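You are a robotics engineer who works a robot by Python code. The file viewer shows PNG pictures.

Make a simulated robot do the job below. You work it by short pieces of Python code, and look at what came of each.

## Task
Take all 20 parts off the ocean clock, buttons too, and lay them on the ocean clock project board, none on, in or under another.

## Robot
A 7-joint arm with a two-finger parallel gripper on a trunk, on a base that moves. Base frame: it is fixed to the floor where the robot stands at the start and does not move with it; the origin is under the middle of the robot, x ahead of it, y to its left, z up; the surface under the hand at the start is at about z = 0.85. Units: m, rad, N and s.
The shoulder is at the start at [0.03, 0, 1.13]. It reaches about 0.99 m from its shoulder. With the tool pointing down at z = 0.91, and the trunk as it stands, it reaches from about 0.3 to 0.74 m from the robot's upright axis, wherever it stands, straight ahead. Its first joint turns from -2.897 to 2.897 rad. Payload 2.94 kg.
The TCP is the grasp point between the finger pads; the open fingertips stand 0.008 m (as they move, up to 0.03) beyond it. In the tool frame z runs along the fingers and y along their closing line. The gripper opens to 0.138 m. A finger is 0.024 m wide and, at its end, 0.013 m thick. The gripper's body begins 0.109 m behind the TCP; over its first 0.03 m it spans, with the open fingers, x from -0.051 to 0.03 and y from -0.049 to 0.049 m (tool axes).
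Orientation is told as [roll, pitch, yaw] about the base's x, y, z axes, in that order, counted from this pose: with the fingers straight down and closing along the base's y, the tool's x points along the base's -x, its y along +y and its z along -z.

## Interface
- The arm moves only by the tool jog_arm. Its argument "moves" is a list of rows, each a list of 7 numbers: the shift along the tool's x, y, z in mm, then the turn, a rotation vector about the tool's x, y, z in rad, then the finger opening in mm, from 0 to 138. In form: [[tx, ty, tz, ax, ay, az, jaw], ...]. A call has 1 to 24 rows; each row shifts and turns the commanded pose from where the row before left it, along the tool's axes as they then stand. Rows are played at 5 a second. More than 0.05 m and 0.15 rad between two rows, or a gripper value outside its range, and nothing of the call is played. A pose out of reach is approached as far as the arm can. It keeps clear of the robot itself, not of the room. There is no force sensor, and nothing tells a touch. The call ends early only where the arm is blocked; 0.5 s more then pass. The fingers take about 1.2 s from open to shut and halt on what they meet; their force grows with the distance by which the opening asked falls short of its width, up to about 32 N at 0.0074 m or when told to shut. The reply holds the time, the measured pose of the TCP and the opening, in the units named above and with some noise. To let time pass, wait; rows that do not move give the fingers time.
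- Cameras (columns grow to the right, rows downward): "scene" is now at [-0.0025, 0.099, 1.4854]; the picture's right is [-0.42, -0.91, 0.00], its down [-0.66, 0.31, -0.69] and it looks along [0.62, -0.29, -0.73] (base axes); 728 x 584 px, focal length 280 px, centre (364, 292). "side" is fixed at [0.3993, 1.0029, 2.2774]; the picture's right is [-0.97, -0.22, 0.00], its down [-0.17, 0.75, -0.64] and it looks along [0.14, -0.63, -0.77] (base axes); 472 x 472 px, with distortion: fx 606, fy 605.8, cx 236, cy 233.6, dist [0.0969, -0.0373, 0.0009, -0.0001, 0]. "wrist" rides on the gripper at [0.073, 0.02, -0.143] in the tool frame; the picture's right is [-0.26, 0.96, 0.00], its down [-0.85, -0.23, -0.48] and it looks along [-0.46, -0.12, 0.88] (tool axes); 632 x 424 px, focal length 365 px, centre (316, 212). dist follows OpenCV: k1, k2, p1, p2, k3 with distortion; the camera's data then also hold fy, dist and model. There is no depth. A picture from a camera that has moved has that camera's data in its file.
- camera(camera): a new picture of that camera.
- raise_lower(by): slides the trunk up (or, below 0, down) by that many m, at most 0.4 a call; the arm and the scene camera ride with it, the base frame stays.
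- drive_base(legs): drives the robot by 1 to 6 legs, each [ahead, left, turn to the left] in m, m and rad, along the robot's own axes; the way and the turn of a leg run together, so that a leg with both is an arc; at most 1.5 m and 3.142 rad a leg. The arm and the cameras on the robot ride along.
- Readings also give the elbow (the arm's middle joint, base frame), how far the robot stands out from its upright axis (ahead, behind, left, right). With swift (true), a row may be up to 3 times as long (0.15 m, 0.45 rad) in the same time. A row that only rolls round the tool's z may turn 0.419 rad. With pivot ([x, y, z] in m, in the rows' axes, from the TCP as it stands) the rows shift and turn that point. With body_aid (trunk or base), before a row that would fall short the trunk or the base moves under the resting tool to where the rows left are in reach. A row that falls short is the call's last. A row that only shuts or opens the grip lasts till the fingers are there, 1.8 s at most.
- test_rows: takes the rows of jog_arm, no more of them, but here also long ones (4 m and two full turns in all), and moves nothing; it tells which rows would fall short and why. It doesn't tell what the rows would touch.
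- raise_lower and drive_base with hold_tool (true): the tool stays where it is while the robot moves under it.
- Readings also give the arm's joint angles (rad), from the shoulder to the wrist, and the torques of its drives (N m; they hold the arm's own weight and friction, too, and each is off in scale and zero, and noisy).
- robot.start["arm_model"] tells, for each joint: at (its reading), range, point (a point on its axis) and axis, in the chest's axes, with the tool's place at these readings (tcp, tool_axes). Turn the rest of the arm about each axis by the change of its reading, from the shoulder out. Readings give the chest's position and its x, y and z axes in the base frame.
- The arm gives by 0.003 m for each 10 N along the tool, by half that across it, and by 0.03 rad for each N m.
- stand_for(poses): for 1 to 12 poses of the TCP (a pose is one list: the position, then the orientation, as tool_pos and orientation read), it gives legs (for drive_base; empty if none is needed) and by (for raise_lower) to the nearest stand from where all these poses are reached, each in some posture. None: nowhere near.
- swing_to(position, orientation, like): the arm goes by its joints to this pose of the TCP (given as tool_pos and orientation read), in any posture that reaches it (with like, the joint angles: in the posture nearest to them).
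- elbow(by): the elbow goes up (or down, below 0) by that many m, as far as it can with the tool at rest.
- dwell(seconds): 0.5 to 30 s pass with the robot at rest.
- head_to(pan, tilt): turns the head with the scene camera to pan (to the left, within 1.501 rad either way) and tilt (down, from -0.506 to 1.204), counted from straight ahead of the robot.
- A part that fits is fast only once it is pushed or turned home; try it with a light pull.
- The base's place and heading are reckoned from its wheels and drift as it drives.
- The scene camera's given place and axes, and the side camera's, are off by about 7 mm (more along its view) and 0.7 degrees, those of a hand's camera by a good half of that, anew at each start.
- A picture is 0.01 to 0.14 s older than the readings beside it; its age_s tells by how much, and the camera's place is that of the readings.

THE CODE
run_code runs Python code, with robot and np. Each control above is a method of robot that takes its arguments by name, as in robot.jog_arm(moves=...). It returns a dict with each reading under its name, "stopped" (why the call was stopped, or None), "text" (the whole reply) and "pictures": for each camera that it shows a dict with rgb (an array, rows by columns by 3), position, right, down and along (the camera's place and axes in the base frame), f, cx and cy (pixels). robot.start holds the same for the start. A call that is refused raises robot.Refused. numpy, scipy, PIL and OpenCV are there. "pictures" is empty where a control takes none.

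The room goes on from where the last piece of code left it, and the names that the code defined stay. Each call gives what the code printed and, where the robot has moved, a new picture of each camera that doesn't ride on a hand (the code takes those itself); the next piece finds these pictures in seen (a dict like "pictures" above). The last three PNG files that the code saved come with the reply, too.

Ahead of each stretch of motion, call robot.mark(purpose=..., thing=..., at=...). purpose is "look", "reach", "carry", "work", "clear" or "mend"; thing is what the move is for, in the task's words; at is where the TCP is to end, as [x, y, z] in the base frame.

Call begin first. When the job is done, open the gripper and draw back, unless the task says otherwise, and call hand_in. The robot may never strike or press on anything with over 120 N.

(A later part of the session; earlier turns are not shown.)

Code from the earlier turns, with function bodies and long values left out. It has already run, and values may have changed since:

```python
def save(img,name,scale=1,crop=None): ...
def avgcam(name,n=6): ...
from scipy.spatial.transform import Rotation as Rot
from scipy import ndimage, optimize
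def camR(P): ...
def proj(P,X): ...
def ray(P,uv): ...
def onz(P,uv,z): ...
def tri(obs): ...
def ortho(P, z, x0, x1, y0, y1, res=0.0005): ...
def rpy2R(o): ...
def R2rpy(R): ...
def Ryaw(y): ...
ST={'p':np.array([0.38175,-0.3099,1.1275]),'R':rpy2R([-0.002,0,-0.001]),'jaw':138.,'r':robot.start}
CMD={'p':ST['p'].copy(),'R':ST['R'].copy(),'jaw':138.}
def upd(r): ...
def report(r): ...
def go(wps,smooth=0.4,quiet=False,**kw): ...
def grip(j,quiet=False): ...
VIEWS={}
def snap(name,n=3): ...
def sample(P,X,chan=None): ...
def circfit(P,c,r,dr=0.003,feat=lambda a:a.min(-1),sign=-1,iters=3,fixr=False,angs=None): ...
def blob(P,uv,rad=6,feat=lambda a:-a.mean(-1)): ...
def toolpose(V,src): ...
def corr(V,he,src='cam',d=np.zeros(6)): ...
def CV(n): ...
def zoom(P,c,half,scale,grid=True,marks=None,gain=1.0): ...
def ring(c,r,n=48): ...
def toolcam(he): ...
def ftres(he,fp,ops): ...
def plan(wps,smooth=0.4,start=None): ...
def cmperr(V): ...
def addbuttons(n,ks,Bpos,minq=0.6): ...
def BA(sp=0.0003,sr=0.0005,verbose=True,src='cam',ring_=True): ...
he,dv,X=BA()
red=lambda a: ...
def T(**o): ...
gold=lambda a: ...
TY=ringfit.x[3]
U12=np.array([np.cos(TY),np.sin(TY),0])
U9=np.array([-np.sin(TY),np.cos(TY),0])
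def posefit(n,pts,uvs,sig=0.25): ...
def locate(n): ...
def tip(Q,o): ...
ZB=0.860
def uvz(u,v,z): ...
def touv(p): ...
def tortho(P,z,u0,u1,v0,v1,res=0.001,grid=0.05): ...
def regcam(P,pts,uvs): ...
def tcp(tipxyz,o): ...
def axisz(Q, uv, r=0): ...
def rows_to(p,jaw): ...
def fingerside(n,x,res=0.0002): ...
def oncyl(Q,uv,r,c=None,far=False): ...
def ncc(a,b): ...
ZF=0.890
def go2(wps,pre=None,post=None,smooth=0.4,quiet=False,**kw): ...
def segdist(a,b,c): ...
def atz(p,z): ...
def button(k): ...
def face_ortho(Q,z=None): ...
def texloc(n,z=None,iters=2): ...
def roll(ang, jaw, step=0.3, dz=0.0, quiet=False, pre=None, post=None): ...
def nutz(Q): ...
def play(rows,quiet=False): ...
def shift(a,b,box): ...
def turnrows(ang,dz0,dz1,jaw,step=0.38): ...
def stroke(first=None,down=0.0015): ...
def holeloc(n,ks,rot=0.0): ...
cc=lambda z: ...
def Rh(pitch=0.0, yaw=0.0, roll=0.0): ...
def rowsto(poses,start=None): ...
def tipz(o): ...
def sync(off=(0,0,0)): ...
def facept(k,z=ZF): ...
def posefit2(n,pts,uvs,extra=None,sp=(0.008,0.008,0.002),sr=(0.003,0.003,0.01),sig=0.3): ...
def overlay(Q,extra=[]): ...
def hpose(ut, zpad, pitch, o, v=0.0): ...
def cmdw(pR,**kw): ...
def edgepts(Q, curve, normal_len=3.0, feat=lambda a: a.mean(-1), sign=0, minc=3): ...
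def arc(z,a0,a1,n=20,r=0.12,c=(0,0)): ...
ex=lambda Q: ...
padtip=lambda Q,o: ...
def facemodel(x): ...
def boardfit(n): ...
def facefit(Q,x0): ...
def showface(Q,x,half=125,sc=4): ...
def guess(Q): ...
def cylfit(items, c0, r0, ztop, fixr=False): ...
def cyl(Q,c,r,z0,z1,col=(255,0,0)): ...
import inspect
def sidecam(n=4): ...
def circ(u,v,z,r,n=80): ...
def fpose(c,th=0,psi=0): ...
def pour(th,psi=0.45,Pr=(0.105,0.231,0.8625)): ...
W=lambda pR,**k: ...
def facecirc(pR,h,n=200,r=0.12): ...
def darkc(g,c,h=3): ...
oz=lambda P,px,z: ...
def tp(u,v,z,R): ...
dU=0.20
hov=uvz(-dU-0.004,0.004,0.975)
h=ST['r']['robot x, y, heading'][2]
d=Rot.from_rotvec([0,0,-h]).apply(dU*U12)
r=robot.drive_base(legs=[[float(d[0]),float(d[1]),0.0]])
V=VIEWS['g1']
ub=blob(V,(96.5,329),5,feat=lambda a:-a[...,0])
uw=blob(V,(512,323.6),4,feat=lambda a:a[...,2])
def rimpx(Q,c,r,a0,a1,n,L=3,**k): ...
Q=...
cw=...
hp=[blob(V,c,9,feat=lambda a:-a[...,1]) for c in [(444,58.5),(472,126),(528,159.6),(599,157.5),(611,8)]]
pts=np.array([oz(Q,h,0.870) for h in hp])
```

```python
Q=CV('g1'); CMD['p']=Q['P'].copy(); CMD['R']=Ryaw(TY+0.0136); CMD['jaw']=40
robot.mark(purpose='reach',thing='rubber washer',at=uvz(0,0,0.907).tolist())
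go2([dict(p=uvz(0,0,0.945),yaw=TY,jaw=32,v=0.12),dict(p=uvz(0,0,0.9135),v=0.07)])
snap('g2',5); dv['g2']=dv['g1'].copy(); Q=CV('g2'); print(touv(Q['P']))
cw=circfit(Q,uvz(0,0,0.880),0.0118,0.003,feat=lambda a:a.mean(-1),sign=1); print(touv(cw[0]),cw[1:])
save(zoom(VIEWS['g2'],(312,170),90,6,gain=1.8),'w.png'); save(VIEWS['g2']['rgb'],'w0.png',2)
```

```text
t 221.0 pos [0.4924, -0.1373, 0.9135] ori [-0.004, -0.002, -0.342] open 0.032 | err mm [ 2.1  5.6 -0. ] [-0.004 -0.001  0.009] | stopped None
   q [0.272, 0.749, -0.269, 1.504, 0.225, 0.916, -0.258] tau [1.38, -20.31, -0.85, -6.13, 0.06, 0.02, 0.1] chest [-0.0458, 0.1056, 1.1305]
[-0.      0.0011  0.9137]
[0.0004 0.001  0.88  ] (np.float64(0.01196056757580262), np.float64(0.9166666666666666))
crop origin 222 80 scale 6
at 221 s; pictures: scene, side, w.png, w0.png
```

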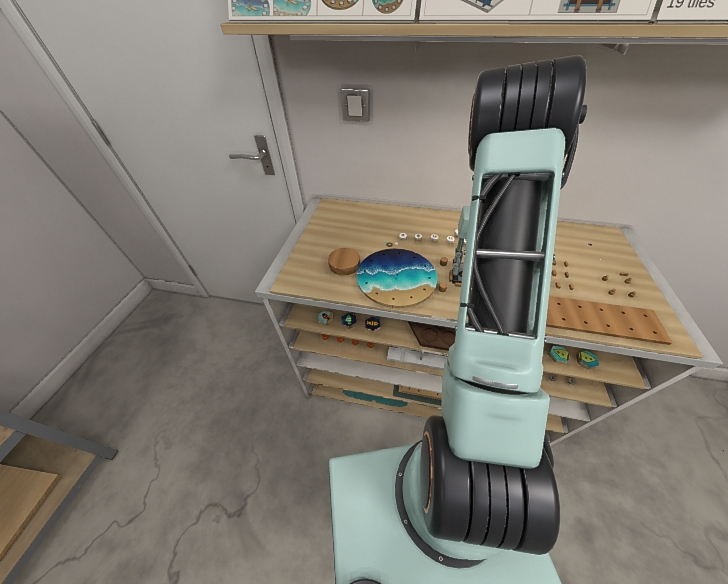

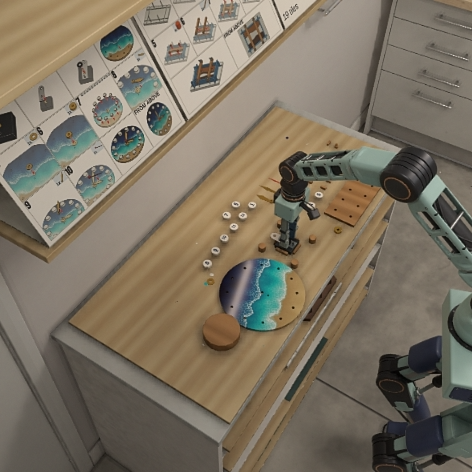

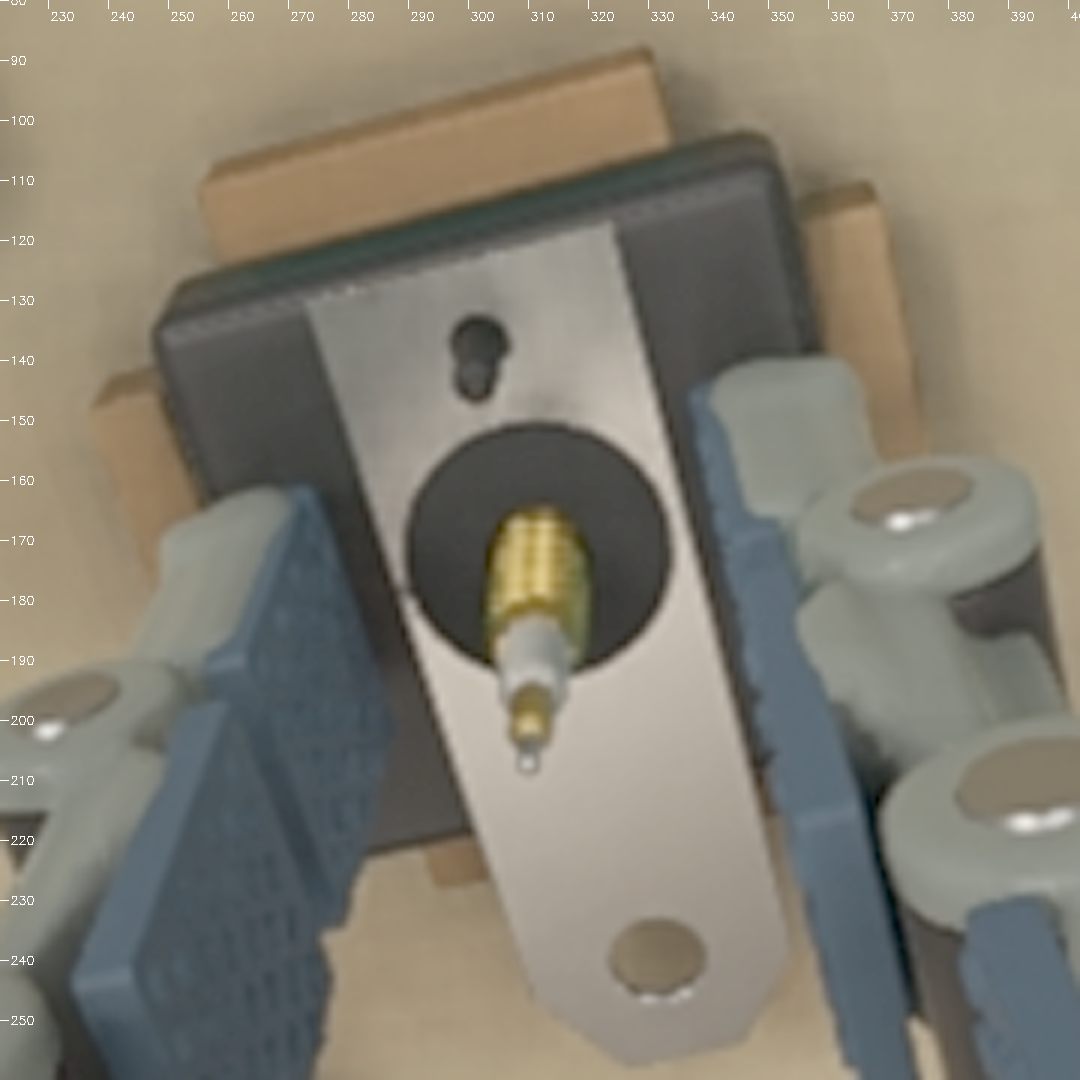

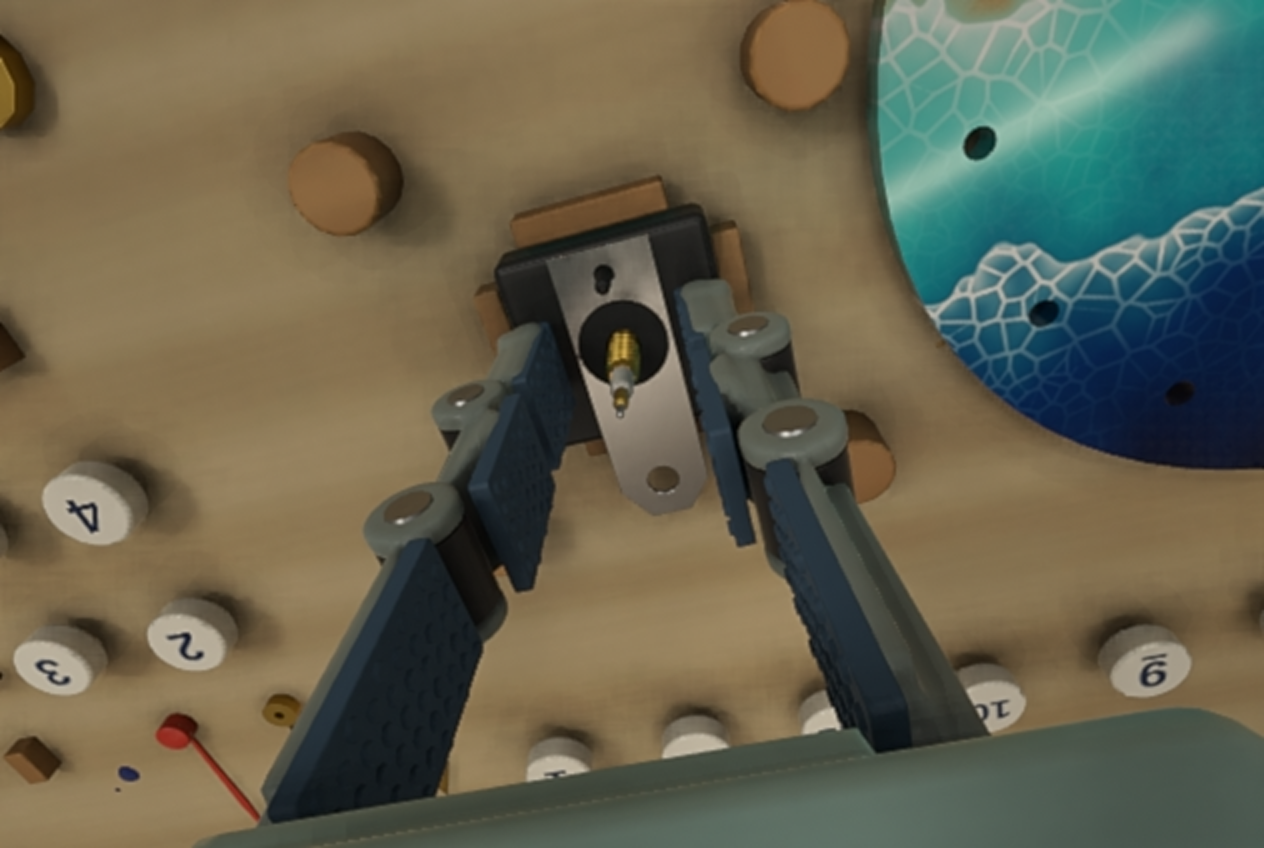

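```python
V2=VIEWS['g2']; Q1=CV('g1')
h1=[blob(V,c,9,feat=lambda a:-a[...,1]) for c in [(444,58.5),(472,126),(528,159.6)]]
h2=[blob(V2,c,11,feat=lambda a:-a[...,1]) for c in [(490,71.5),(522,156.3),(590.3,196.3)]]
b2=blob(V2,(64.3,387),6,feat=lambda a:-a[...,0])
def cpx(Q,c,r,**k):
    cw=circfit(Q,uvz(*c),r,0.002,**k); return proj(Q,cw[0])[0]
Q2=CV('g2')
items=[((0,0,0.880),0.0119,dict(feat=lambda a:a.mean(-1),sign=1)),((-0.055,0.055,0.88),0.0104,dict(feat=lambda a:a[...,0],sign=-1)),((-0.055,-0.055,0.88),0.0104,dict(feat=lambda a:a[...,0],sign=-1)),((0.0442,0,0.877),0.0045,dict(feat=lambda a:a.mean(-1),sign=1))]
c1=[cpx(Q1,c,r,**k) for c,r,k in items]; c2=[cpx(Q2,c,r,**k) for c,r,k in items]
L=[onz(Q1,h,0.87)[0] for h in h1]+[onz(Q1,ub,0.86)[0]]+[onz(Q1,a,c[2])[0] for a,(c,r,k) in zip(c1,items)]
Q2=posefit2('g2',L,h2+[b2]+c2,sp=(0.008,0.008,0.003)); print('dz',Q1['P'][2]-Q2['P'][2])
# grazing view from the level hand: hanger and washer thickness
Qf=CV('f0'); c=proj(Qf,uvz(0,0,0.879))[0]
rect=lambda z,w,u0,u1: np.array([uvz(u0,-w,z),uvz(u1,-w,z),uvz(u1,w,z),uvz(u0,w,z)])
A=np.rot90(zoom(Qf,c,36,14,gain=2.2),-1); B=np.rot90(zoom(Qf,c,36,14,gain=2.2,marks=[(proj(Qf,circ(0,0,0.880,0.012)),(255,0,0),True),(proj(Qf,rect(0.877,0.013,-0.0265,0.05)),(0,255,0),True)]),-1)
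save(np.ascontiguousarray(np.vstack([A[250:750],B[250:750]])),'w.png')
```

```text
g2 res [-0.  -0.1  0.4  0.6 -0.2 -0.2 -0.  -0.1 -0.1  0.2  0.  -0.1  0.1  0.1 -0.  -0.1] 
 d [-1.5 -5.9 -0.5  3.2  1.8 -3.5] sd [0.1 0.1 0.2 0.8 2.  0.6] 
 P uvz [-0.0005  0.0002  0.9133] cmd uvz [0.     0.     0.9135] rot vs cmd [-0.0021  0.0016  0.005 ]
dz 0.06224926396524666
crop origin 371 83 scale 14
crop origin 371 83 scale 14
at 221 s; pictures: w.png
```

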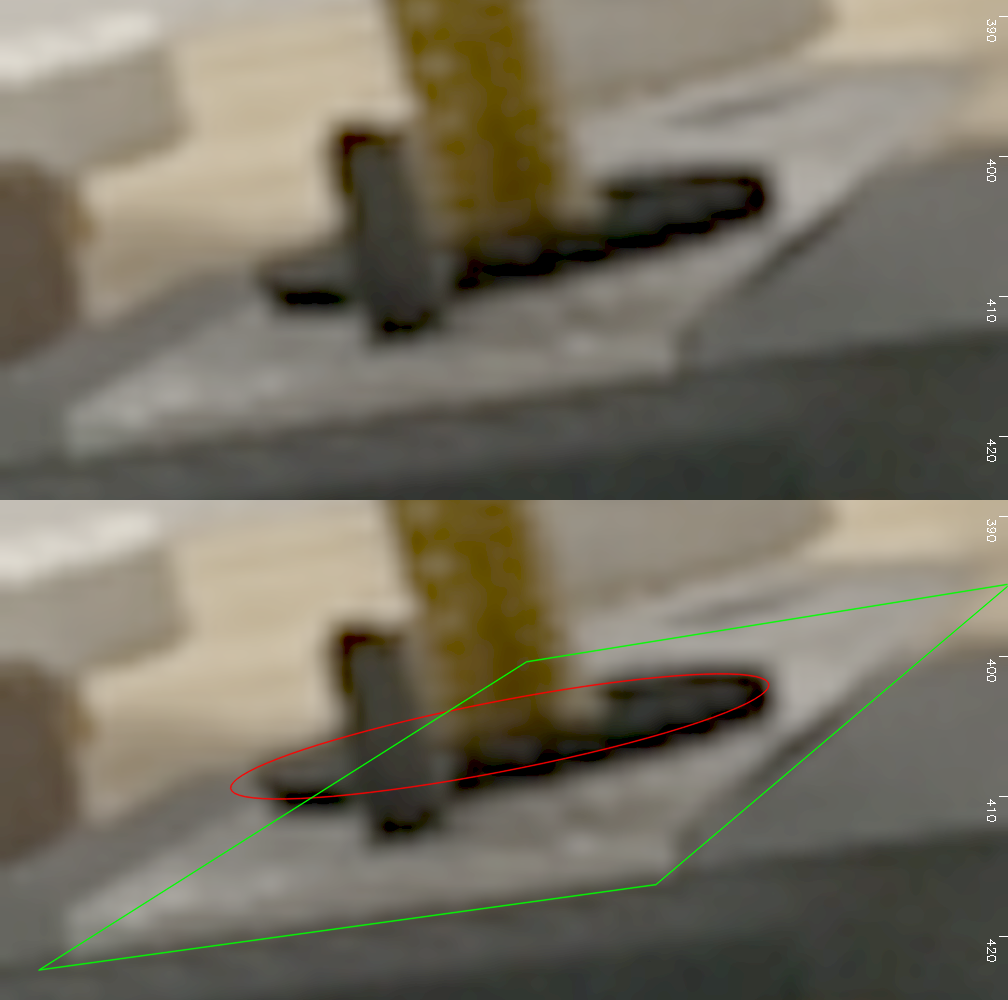

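```python
LM=L
def refit(n,prev,sp=(0.008,0.008,0.004),useblue=True):
    dv[n]=dv[prev].copy(); Q=CV(n); Vn=VIEWS[n]; pts=[];uv=[]
    for i,P_ in enumerate(LM[:4]):
        q=proj(Q,P_)[0]
        if not(12<q[0]<620 and 12<q[1]<400): continue
        uv.append(blob(Vn,q,11,feat=lambda a:-a[...,1]) if i<3 else blob(Vn,q,6,feat=lambda a:-a[...,0])); pts.append(P_)
    for P_,(c,r,k) in list(zip(LM[4:],items))[1:3]:
        try: uv.append(cpx(Q,touv(P_),r,**k)); pts.append(P_)
        except Exception: pass
    return posefit2(n,pts,uv,sp=sp)
refit('g2','g2')
go2([dict(p=uvz(0.0004,-0.0001,0.9072),v=0.02,jaw=28)],smooth=0.2)
snap('g3',5); Q=refit('g3','g2')
cw=circfit(Q,uvz(0,0,0.880),0.0118,0.002,feat=lambda a:a.mean(-1),sign=1); print(touv(cw[0]),cw[1:])
save(zoom(VIEWS['g3'],(312,175),60,9,gain=1.8),'w.png')
```

```text
g2 res [-0.  -0.1  0.4  0.6 -0.2 -0.2 -0.  -0.1 -0.  -0.1 -0.   0.1] 
 d [-1.5 -5.9 -0.5  3.   1.8 -3.5] sd [0.1 0.1 0.2 0.9 2.  0.6] 
 P uvz [-0.0005  0.0002  0.9133] cmd uvz [0.     0.     0.9135] rot vs cmd [-0.0022  0.0015  0.0049]
t 221.8 pos [0.4905, -0.1394, 0.9089] ori [-0.002, -0.001, -0.351] open 0.0279 | err mm [-0.2  3.7  1.7] [-0.002 -0.     0.   ] | stopped None
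   q [0.274, 0.759, -0.267, 1.504, 0.229, 0.906, -0.257] tau [1.68, -19.02, -0.42, -5.6, 0.15, -0.12, 0.06] chest [-0.0459, 0.1056, 1.1305]
g3 res [-0.1 -0.2  0.4  0.8 -0.1 -0.2 -0.  -0.1  0.  -0.  -0.   0.1] 
 d [-1.3 -4.   1.2  2.   1.5 -1.6] sd [0.1 0.1 0.2 0.8 1.9 0.6] 
 P uvz [-0.     -0.001   0.9077] cmd uvz [ 0.0004 -0.0001  0.9072] rot vs cmd [-0.0019  0.0016 -0.0012]
[-0.0003  0.0001  0.88  ] (np.float64(0.011920153559381448), np.float64(0.9027777777777778))
crop origin 252 115 scale 9
at 222 s; pictures: scene, side, w.png
```

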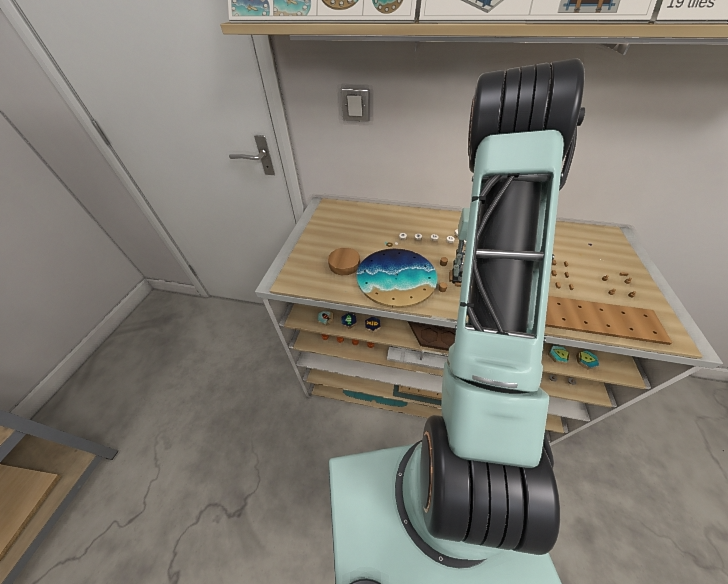

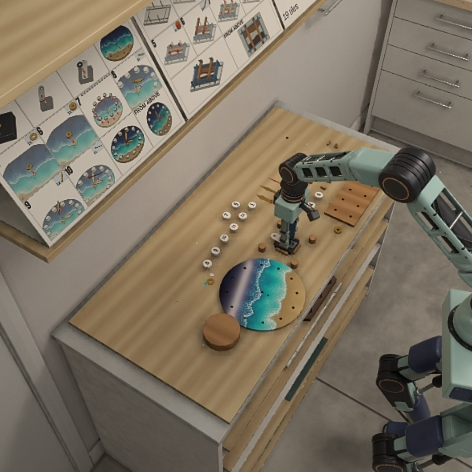

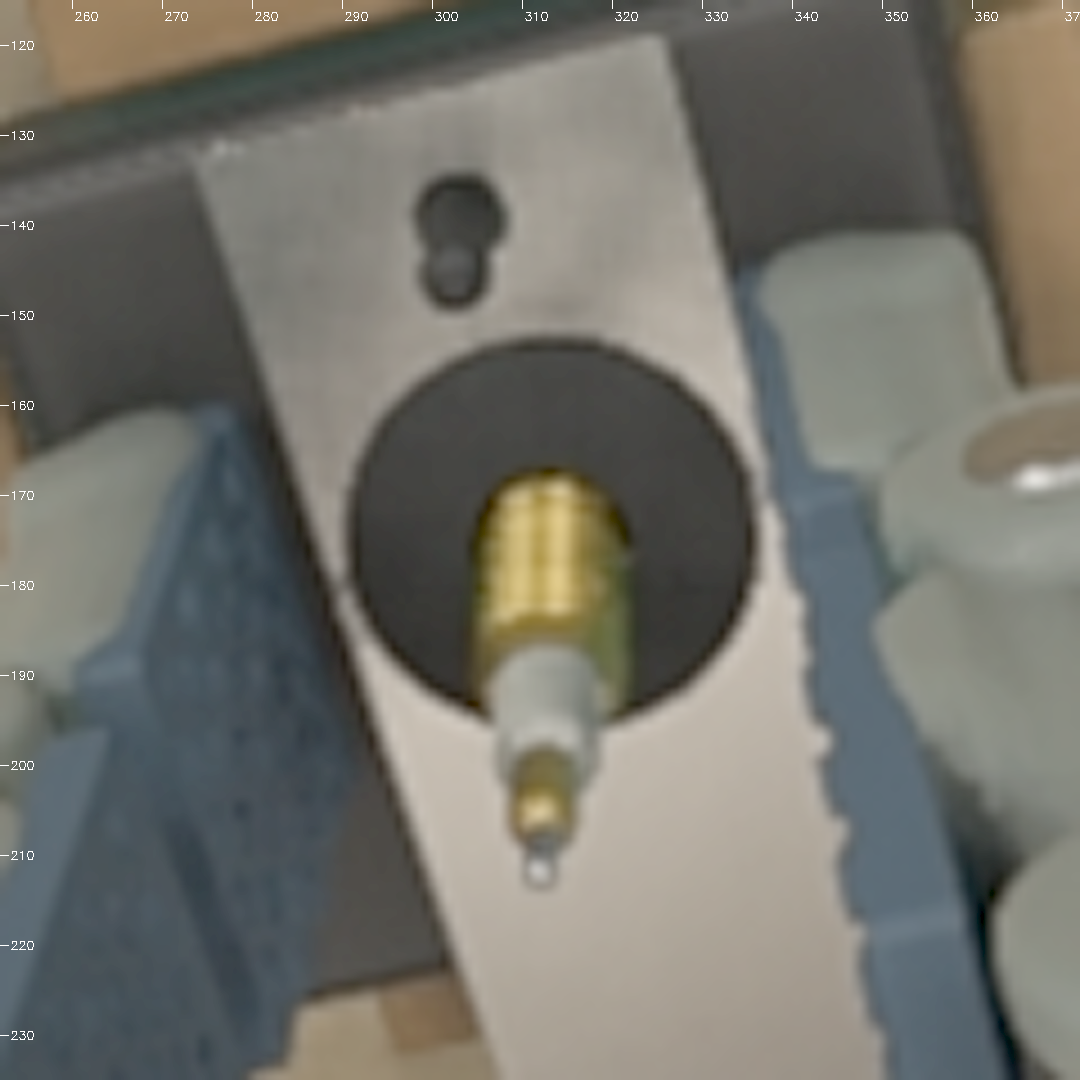

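```python
go2([dict(p=uvz(0.0002,0.0007,0.9076),v=0.02)],smooth=0.0,post=20)
snap('g4',5); Q=refit('g4','g3')
cw=circfit(Q,uvz(0,0,0.880),0.0118,0.002,feat=lambda a:a.mean(-1),sign=1); print(touv(cw[0]),cw[1:])
save(zoom(VIEWS['g4'],(312,175),60,9,gain=1.8),'w.png')
```

```text
t 222.7 pos [0.4919, -0.1384, 0.9086] ori [-0.004, -0.003, -0.351] open 0.0242 | err mm [1.2 3.9 1. ] [-0.005 -0.001  0.   ] | stopped None
   q [0.272, 0.757, -0.269, 1.506, 0.229, 0.906, -0.253] tau [0.91, -18.61, -0.66, -5.43, 0.09, -0.08, 0.12] chest [-0.046, 0.1057, 1.1305]
g4 res [-0.1 -0.2  0.5  0.5 -0.4 -0.   0.  -0.   0.1 -0.1 -0.   0.1] 
 d [-0.1 -5.5 -1.2  1.4  2.1 -1.4] sd [0.1 0.1 0.2 0.8 2.1 0.6] 
 P uvz [-0.0003 -0.0001  0.9085] cmd uvz [0.0002 0.0007 0.9076] rot vs cmd [-0.0028  0.0009 -0.0016]
[-0.0002 -0.0001  0.88  ] (np.float64(0.012049345890925201), np.float64(0.6666666666666666))
crop origin 252 115 scale 9
at 223 s; pictures: scene, side, w.png
```

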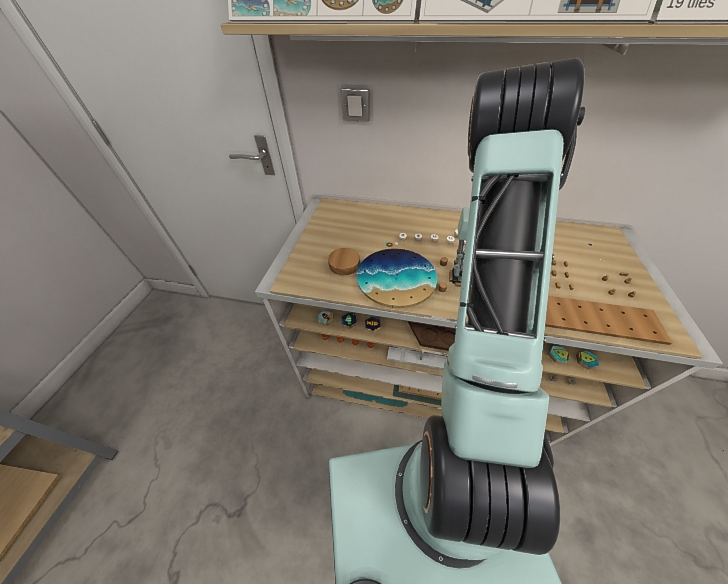

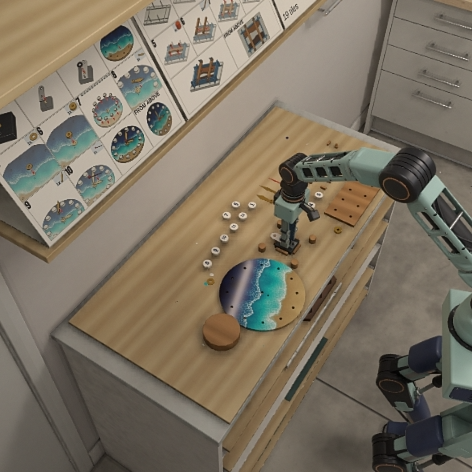

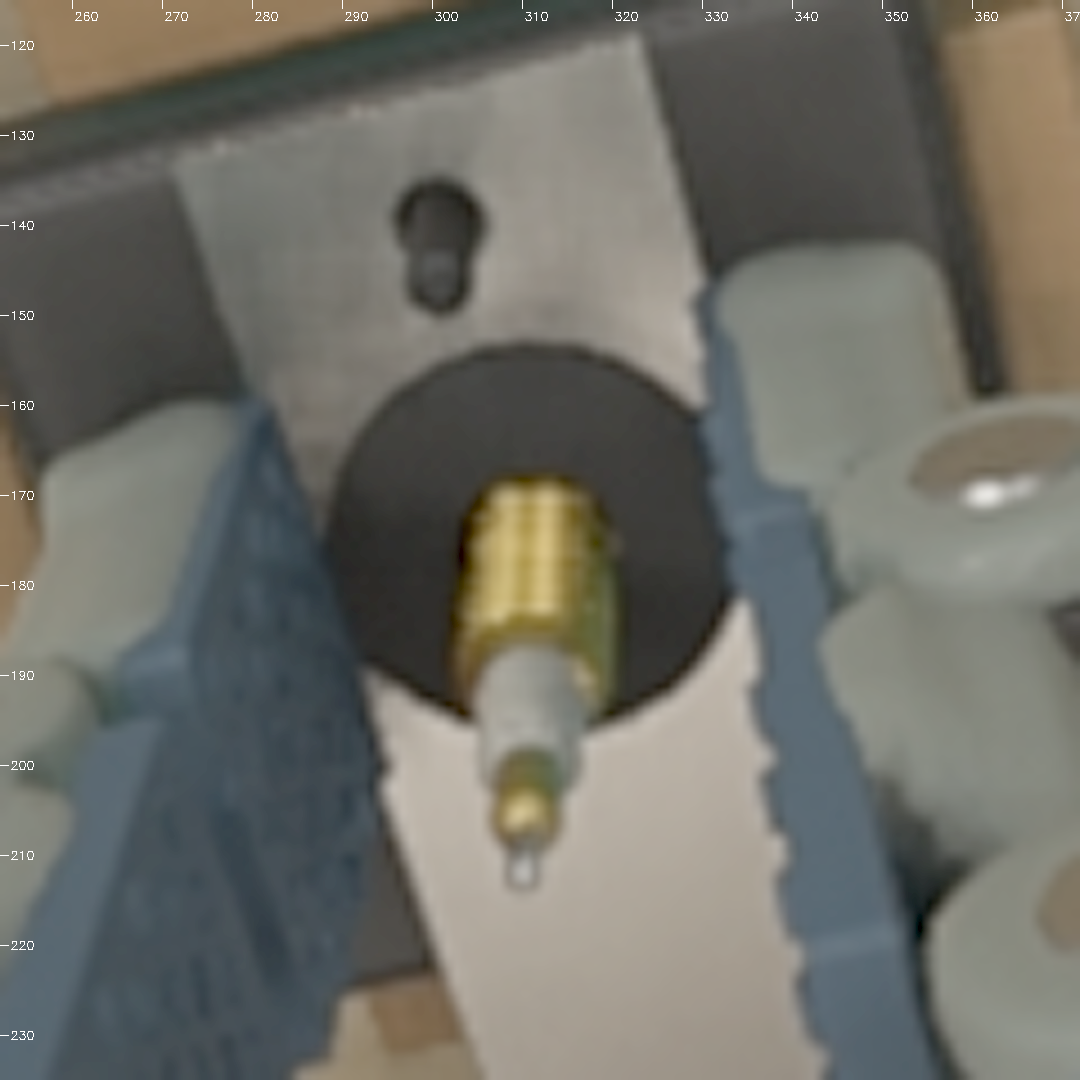

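```python
robot.mark(purpose='carry',thing='rubber washer',at=uvz(0,0,0.955).tolist())
go2([dict(p=uvz(0.0003,0.0005,0.918),v=0.015)],smooth=0.2)
snap('g5',5); Q=refit('g5','g4')
save(np.hstack([zoom(VIEWS['g4'],(312,180),70,5,gain=1.8),zoom(VIEWS['g5'],(312,180),70,5,gain=1.8)]),'w.png')
```

```text
t 224.0 pos [0.4916, -0.1383, 0.9182] ori [-0.004, -0.003, -0.351] open 0.0242 | err mm [0.8 4.2 0.2] [-0.005 -0.001  0.   ] | stopped None
   q [0.269, 0.738, -0.271, 1.504, 0.223, 0.925, -0.25] tau [1.06, -19.62, -1.16, -6.36, 0.01, 0.04, 0.12] chest [-0.0459, 0.1057, 1.1305]
g5 res [ 0.1 -0.1  0.2  0.1 -0.3  0.   0.  -0.1 -0.  -0.1 -0.   0.1] 
 d [-1.  -5.8  0.2  3.1  1.4 -1.4] sd [0.1 0.1 0.2 0.9 2.  0.6] 
 P uvz [-0.0005  0.0005  0.9191] cmd uvz [0.0003 0.0005 0.918 ] rot vs cmd [-0.0031  0.0013 -0.0018]
crop origin 242 110 scale 5
crop origin 242 110 scale 5
at 224 s; pictures: scene, side, w.png
```

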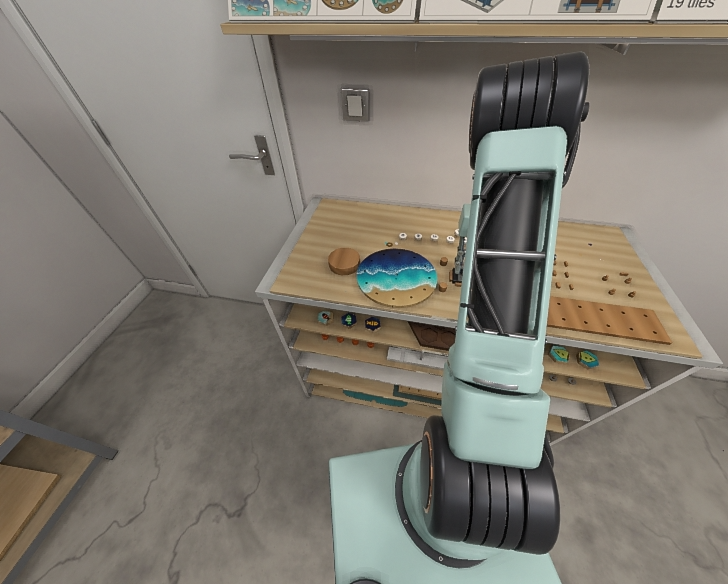

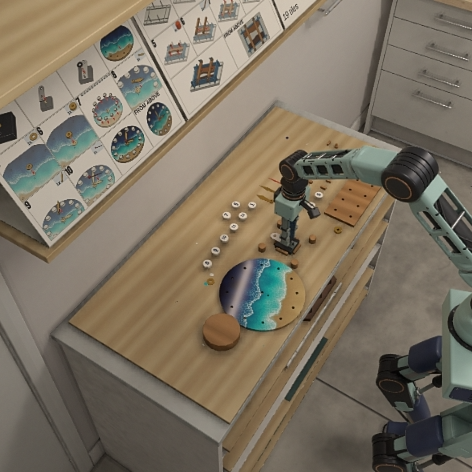

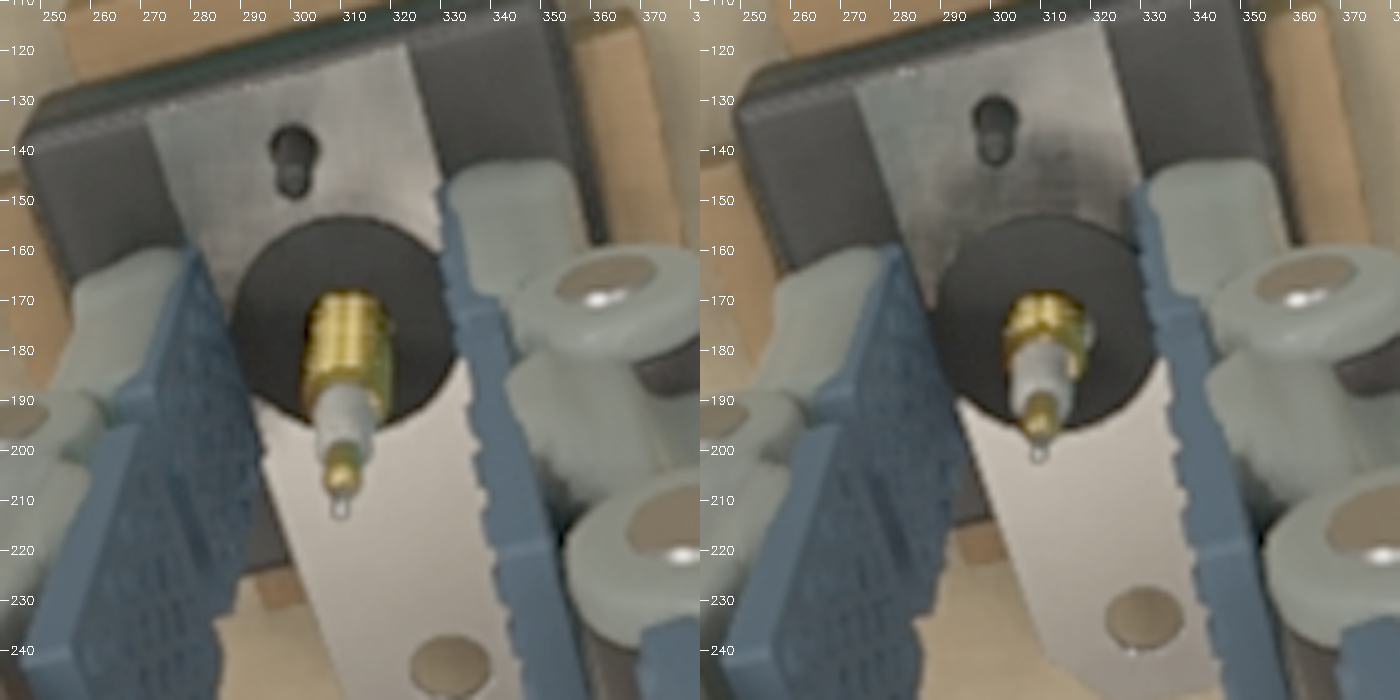

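```python
dst=uvz(0.105,0.0,0.8916)
robot.mark(purpose='carry',thing='rubber washer',at=dst.tolist())
go2([dict(p=uvz(0.0005,0.0003,0.930),v=0.025),dict(p=uvz(0.0005,0.0003,0.962),v=0.06),dict(p=uvz(0.06,0,0.962),v=0.14),dict(p=uvz(0.105,0,0.925),v=0.14),dict(p=uvz(0.105,0,0.900),v=0.08),dict(p=dst,v=0.03)],smooth=0.4)
snap('g6',4); dv['g6']=dv['g5'].copy(); Q=CV('g6'); print(touv(Q['P']))
save(VIEWS['g6']['rgb'],'w.png',2)
```

```text
t 227.4 pos [0.5897, -0.1742, 0.8918] ori [-0.002, -0.003, -0.351] open 0.0236 | err mm [0.8 4.8 0.2] [-0.003 -0.002  0.   ] | stopped None
   q [0.332, 1.08, -0.246, 0.915, 0.232, 1.166, -0.183] tau [1.19, -24.35, -0.41, -6.98, 0.1, -0.06, 0.08] chest [-0.0458, 0.1056, 1.1305]
[ 0.1047 -0.0005  0.8916]
at 227 s; pictures: scene, side, w.png
```

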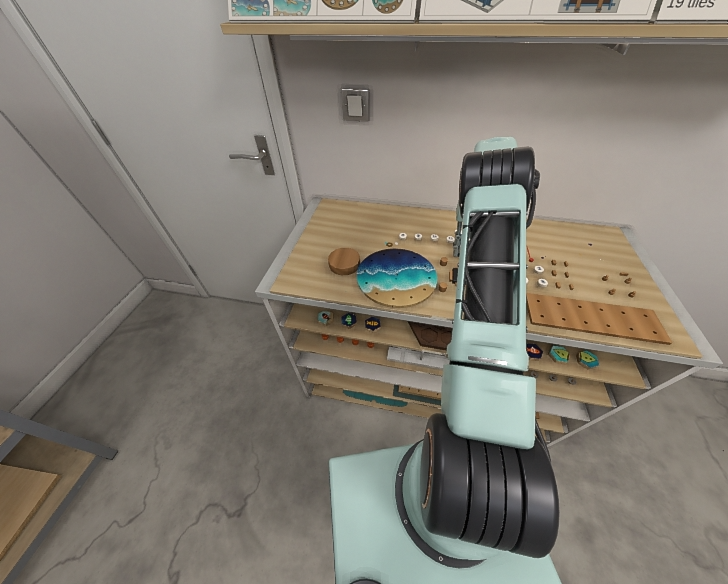

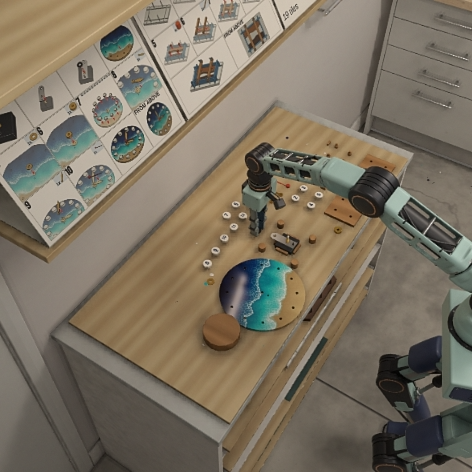

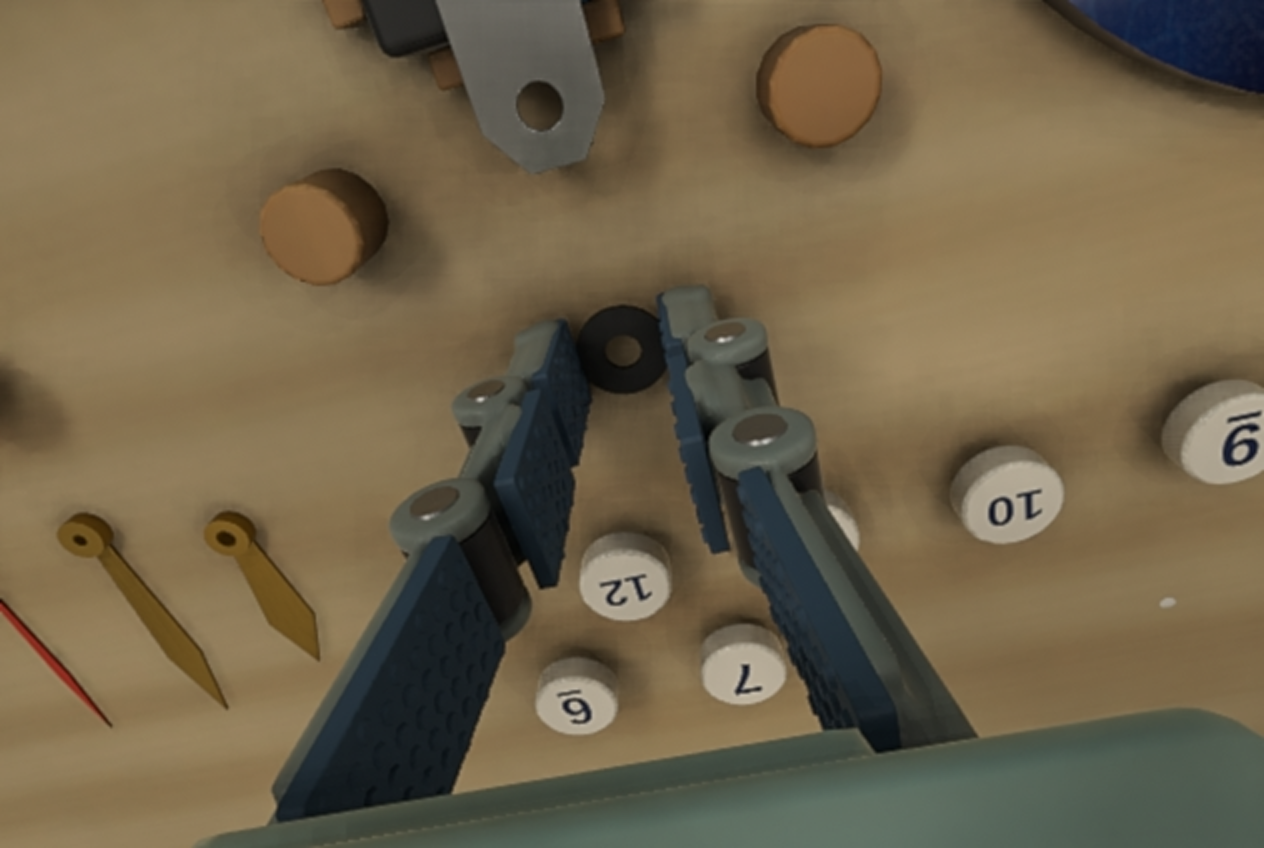

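```python
def hangerfit(Q,z,u0=-0.024,u1=0.044,c=(0.0,0.0),sides=(1,-1),skip=None):
    out={}
    for sgn in sides:
        us=np.linspace(u0,u1,40)
        if skip: us=us[(us<skip[0])|(us>skip[1])]
        E=edgepts(Q,np.array([uvz(u,c[0]+c[1]*u+sgn*0.013,z) for u in us]),3.0,minc=2)
        P_=np.array([oz(Q,b,z) for a,b,n_ in E]); s=optimize.least_squares(lambda x:(P_[:,1]-x[0]-x[1]*P_[:,0])/0.0002,[c[0]+sgn*0.013,c[1]],loss='cauchy',x_scale=0.001)
        out[sgn]=s.x; print(sgn,len(E),s.x.round(4),np.median(np.abs(s.fun)).round(2))
    return out
hf=hangerfit(CV('g2'),0.8785,skip=(-0.008,0.008))
ang=(hf[1][1]+hf[-1][1])/2; v0=(hf[1][0]+hf[-1][0])/2; print(v0,ang)
gp=uvz(0.0428,v0+ang*0.04+0.0002,0.9052)
robot.mark(purpose='clear',thing='rubber washer',at=uvz(0.105,0,0.922).tolist())
grip(34)
robot.mark(purpose='reach',thing='hanger',at=gp.tolist())
go2([dict(p=uvz(0.103,0,0.922),v=0.10),dict(p=gp+[0,0,0.019],yaw=TY+ang,v=0.13),dict(p=gp+[0,0,0.006],v=0.05),dict(p=gp,v=0.025)],smooth=0.4)
snap('g7',5); dv['g7']=dv['g5'].copy(); Q=CV('g7'); print(touv(Q['P']))
save(VIEWS['g7']['rgb'],'w0.png',2); save(zoom(VIEWS['g7'],(305,130),110,5,gain=1.8),'w.png')
```

```text
1 31 [ 0.0131 -0.002 ] 0.28
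-1 31 [-0.0128  0.0051] 0.44
0.0001322511834548016 0.001543379983901007
t 227.9 pos [0.5897, -0.1741, 0.8919] ori [-0.002, -0.003, -0.351] open 0.0336 | err mm [0.8 4.9 0.3] [-0.003 -0.002  0.   ] | stopped None
   q [0.332, 1.08, -0.246, 0.916, 0.232, 1.166, -0.183] tau [1.29, -23.77, -0.54, -7.06, 0.12, 0.06, 0.09] chest [-0.0458, 0.1056, 1.1305]
t 230.0 pos [0.5313, -0.1526, 0.9044] ori [-0.002, -0.003, -0.351] open 0.0336 | err mm [ 0.7  4.6 -0.8] [-0.003 -0.002 -0.001] | stopped None
   q [0.297, 0.864, -0.248, 1.304, 0.22, 0.997, -0.223] tau [1.4, -21.03, -0.68, -6.78, 0.12, -0.02, 0.13] chest [-0.0458, 0.1056, 1.1305]
[0.0423 0.0007 0.9049]
crop origin 195 20 scale 5
at 230 s; pictures: scene, side, w0.png, w.png
```

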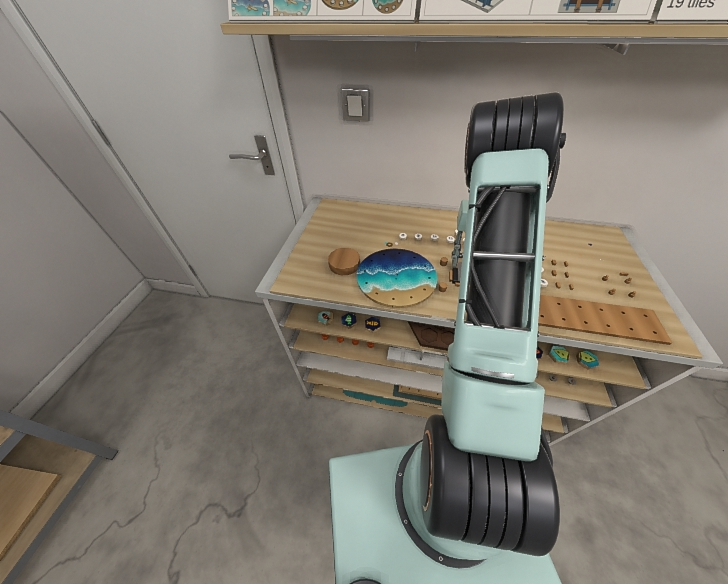

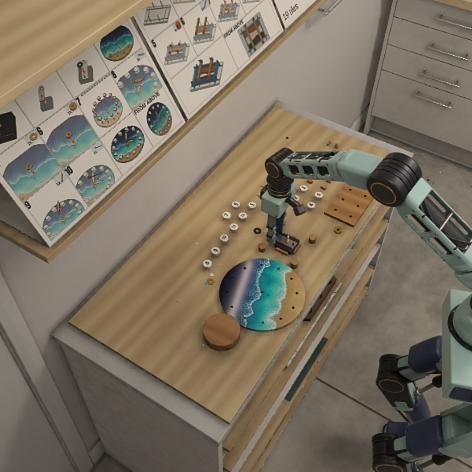

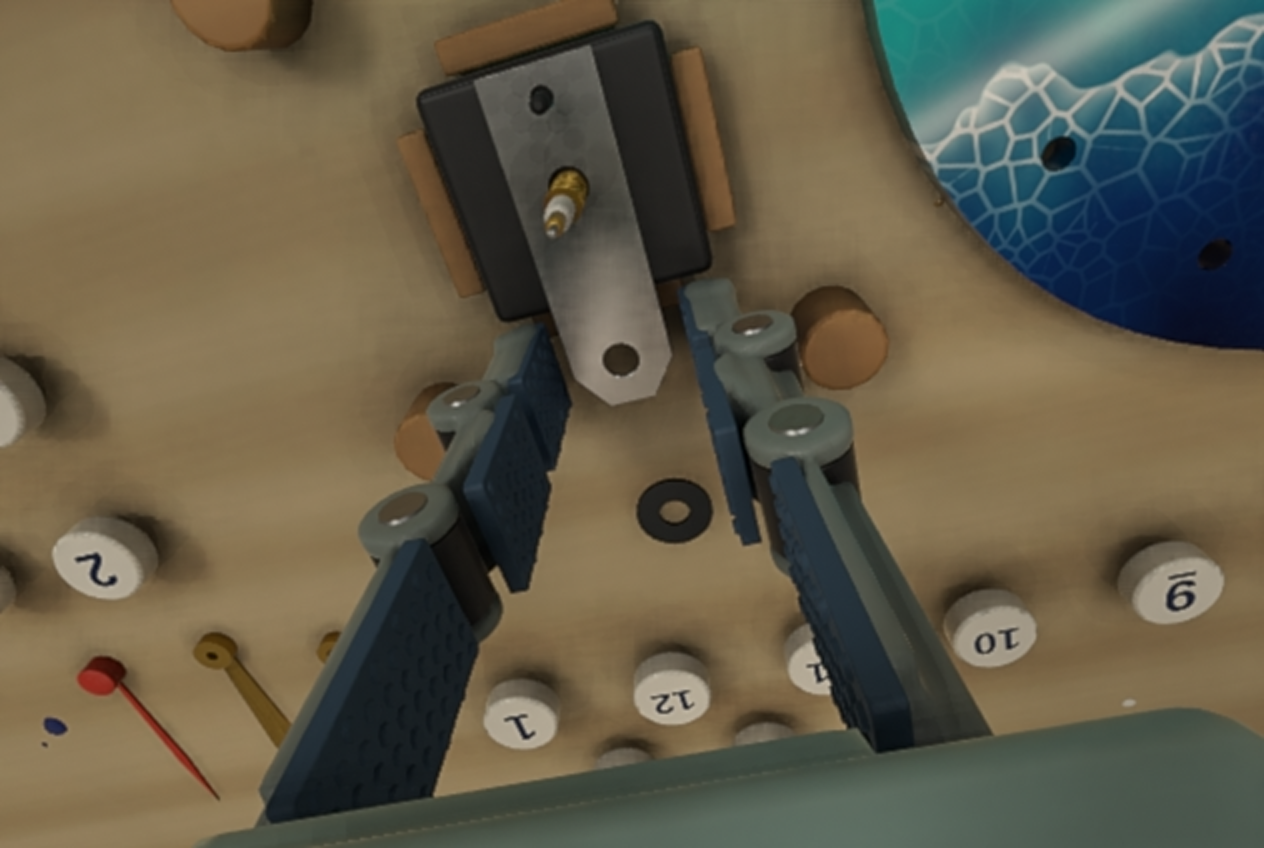

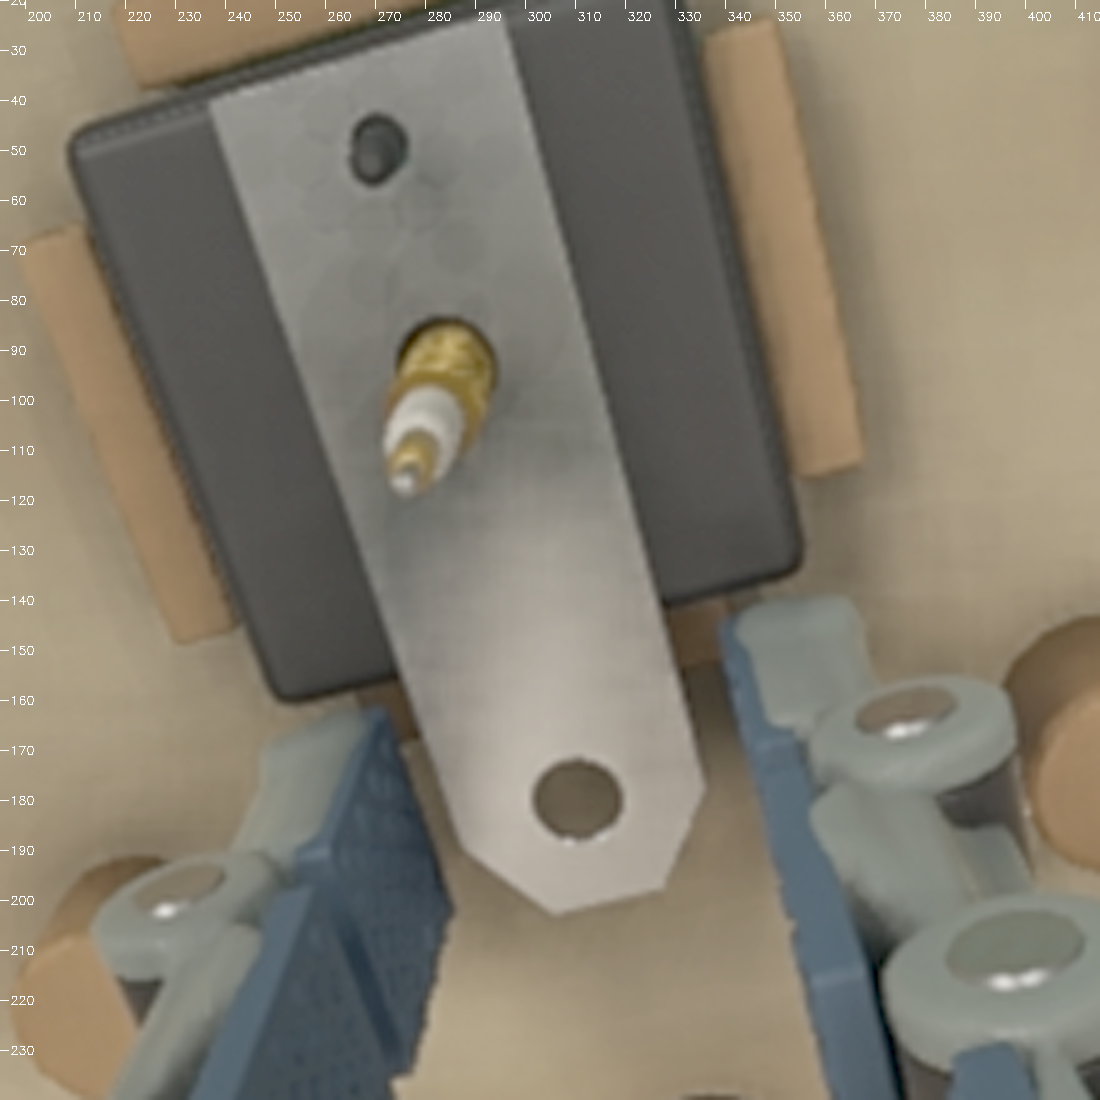

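```python
hf=hangerfit(Q,0.8785); ang2=(hf[1][1]+hf[-1][1])/2; v02=(hf[1][0]+hf[-1][0])/2
tq=touv(Q['P']+Q['R'][:,2]*0.027); print('hanger line at fingers',v02+ang2*0.038,'fingers',tq,'yaw',np.arctan2(-Q['R'][1,0],-Q['R'][0,0])-TY,'hanger yaw',ang2)
Q4=CV('g4'); print('check of the tool centre line in the earlier pinch',touv(Q4['P']+Q4['R'][:,2]*0.029))
```

```text
1 40 [0.0126 0.0016] 0.16
-1 40 [-0.0132  0.0055] 0.13
hanger line at fingers -0.00017610562067878603 fingers [0.0423 0.0007 0.8779] yaw 0.0004985497204104128 hanger yaw 0.0035419218293790775
check of the tool centre line in the earlier pinch [-0.0003 -0.0002  0.8795]
at 230 s; pictures: none, as the robot has not moved
```

```python
gp2=gp-U9*0.0009
go2([dict(p=gp2,v=0.02,yaw=TY+0.004)],smooth=0.0,post=21)
snap('g8',3); dv['g8']=dv['g5'].copy()
if 23.5<ST['jaw']<27.5:
    robot.mark(purpose='carry',thing='hanger',at=(gp2+[0,0,0.052]).tolist())
    go2([dict(p=gp2+[0,0,0.011],v=0.015)],smooth=0.2)
    snap('g9',4); dv['g9']=dv['g5'].copy()
    save(np.hstack([zoom(VIEWS['g8'],(295,115),105,3,gain=1.8),zoom(VIEWS['g9'],(295,115),105,3,gain=1.8)]),'w.png')
else: save(zoom(VIEWS['g8'],(305,130),110,5,gain=1.8),'w.png')
```

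```text
t 231.0 pos [0.5311, -0.154, 0.9042] ori [-0.004, -0.005, -0.343] open 0.0261 | err mm [ 0.8  4.1 -1. ] [-0.005 -0.003  0.004] | stopped None
   q [0.302, 0.866, -0.246, 1.3, 0.218, 0.998, -0.234] tau [1.81, -21.07, -0.44, -6.92, 0.17, 0.04, 0.03] chest [-0.0458, 0.1056, 1.1305]
t 232.3 pos [0.5314, -0.1524, 0.9174] ori [-0.004, -0.005, -0.343] open 0.0261 | err mm [1.1 5.7 1.2] [-0.005 -0.003  0.004] | stopped None
   q [0.3, 0.846, -0.248, 1.302, 0.215, 1.016, -0.232] tau [1.09, -21.22, -0.83, -6.82, 0.01, 0.16, 0.14] chest [-0.0458, 0.1056, 1.1305]
crop origin 190 10 scale 3
crop origin 190 10 scale 3
at 232 s; pictures: scene, side, w.png
```

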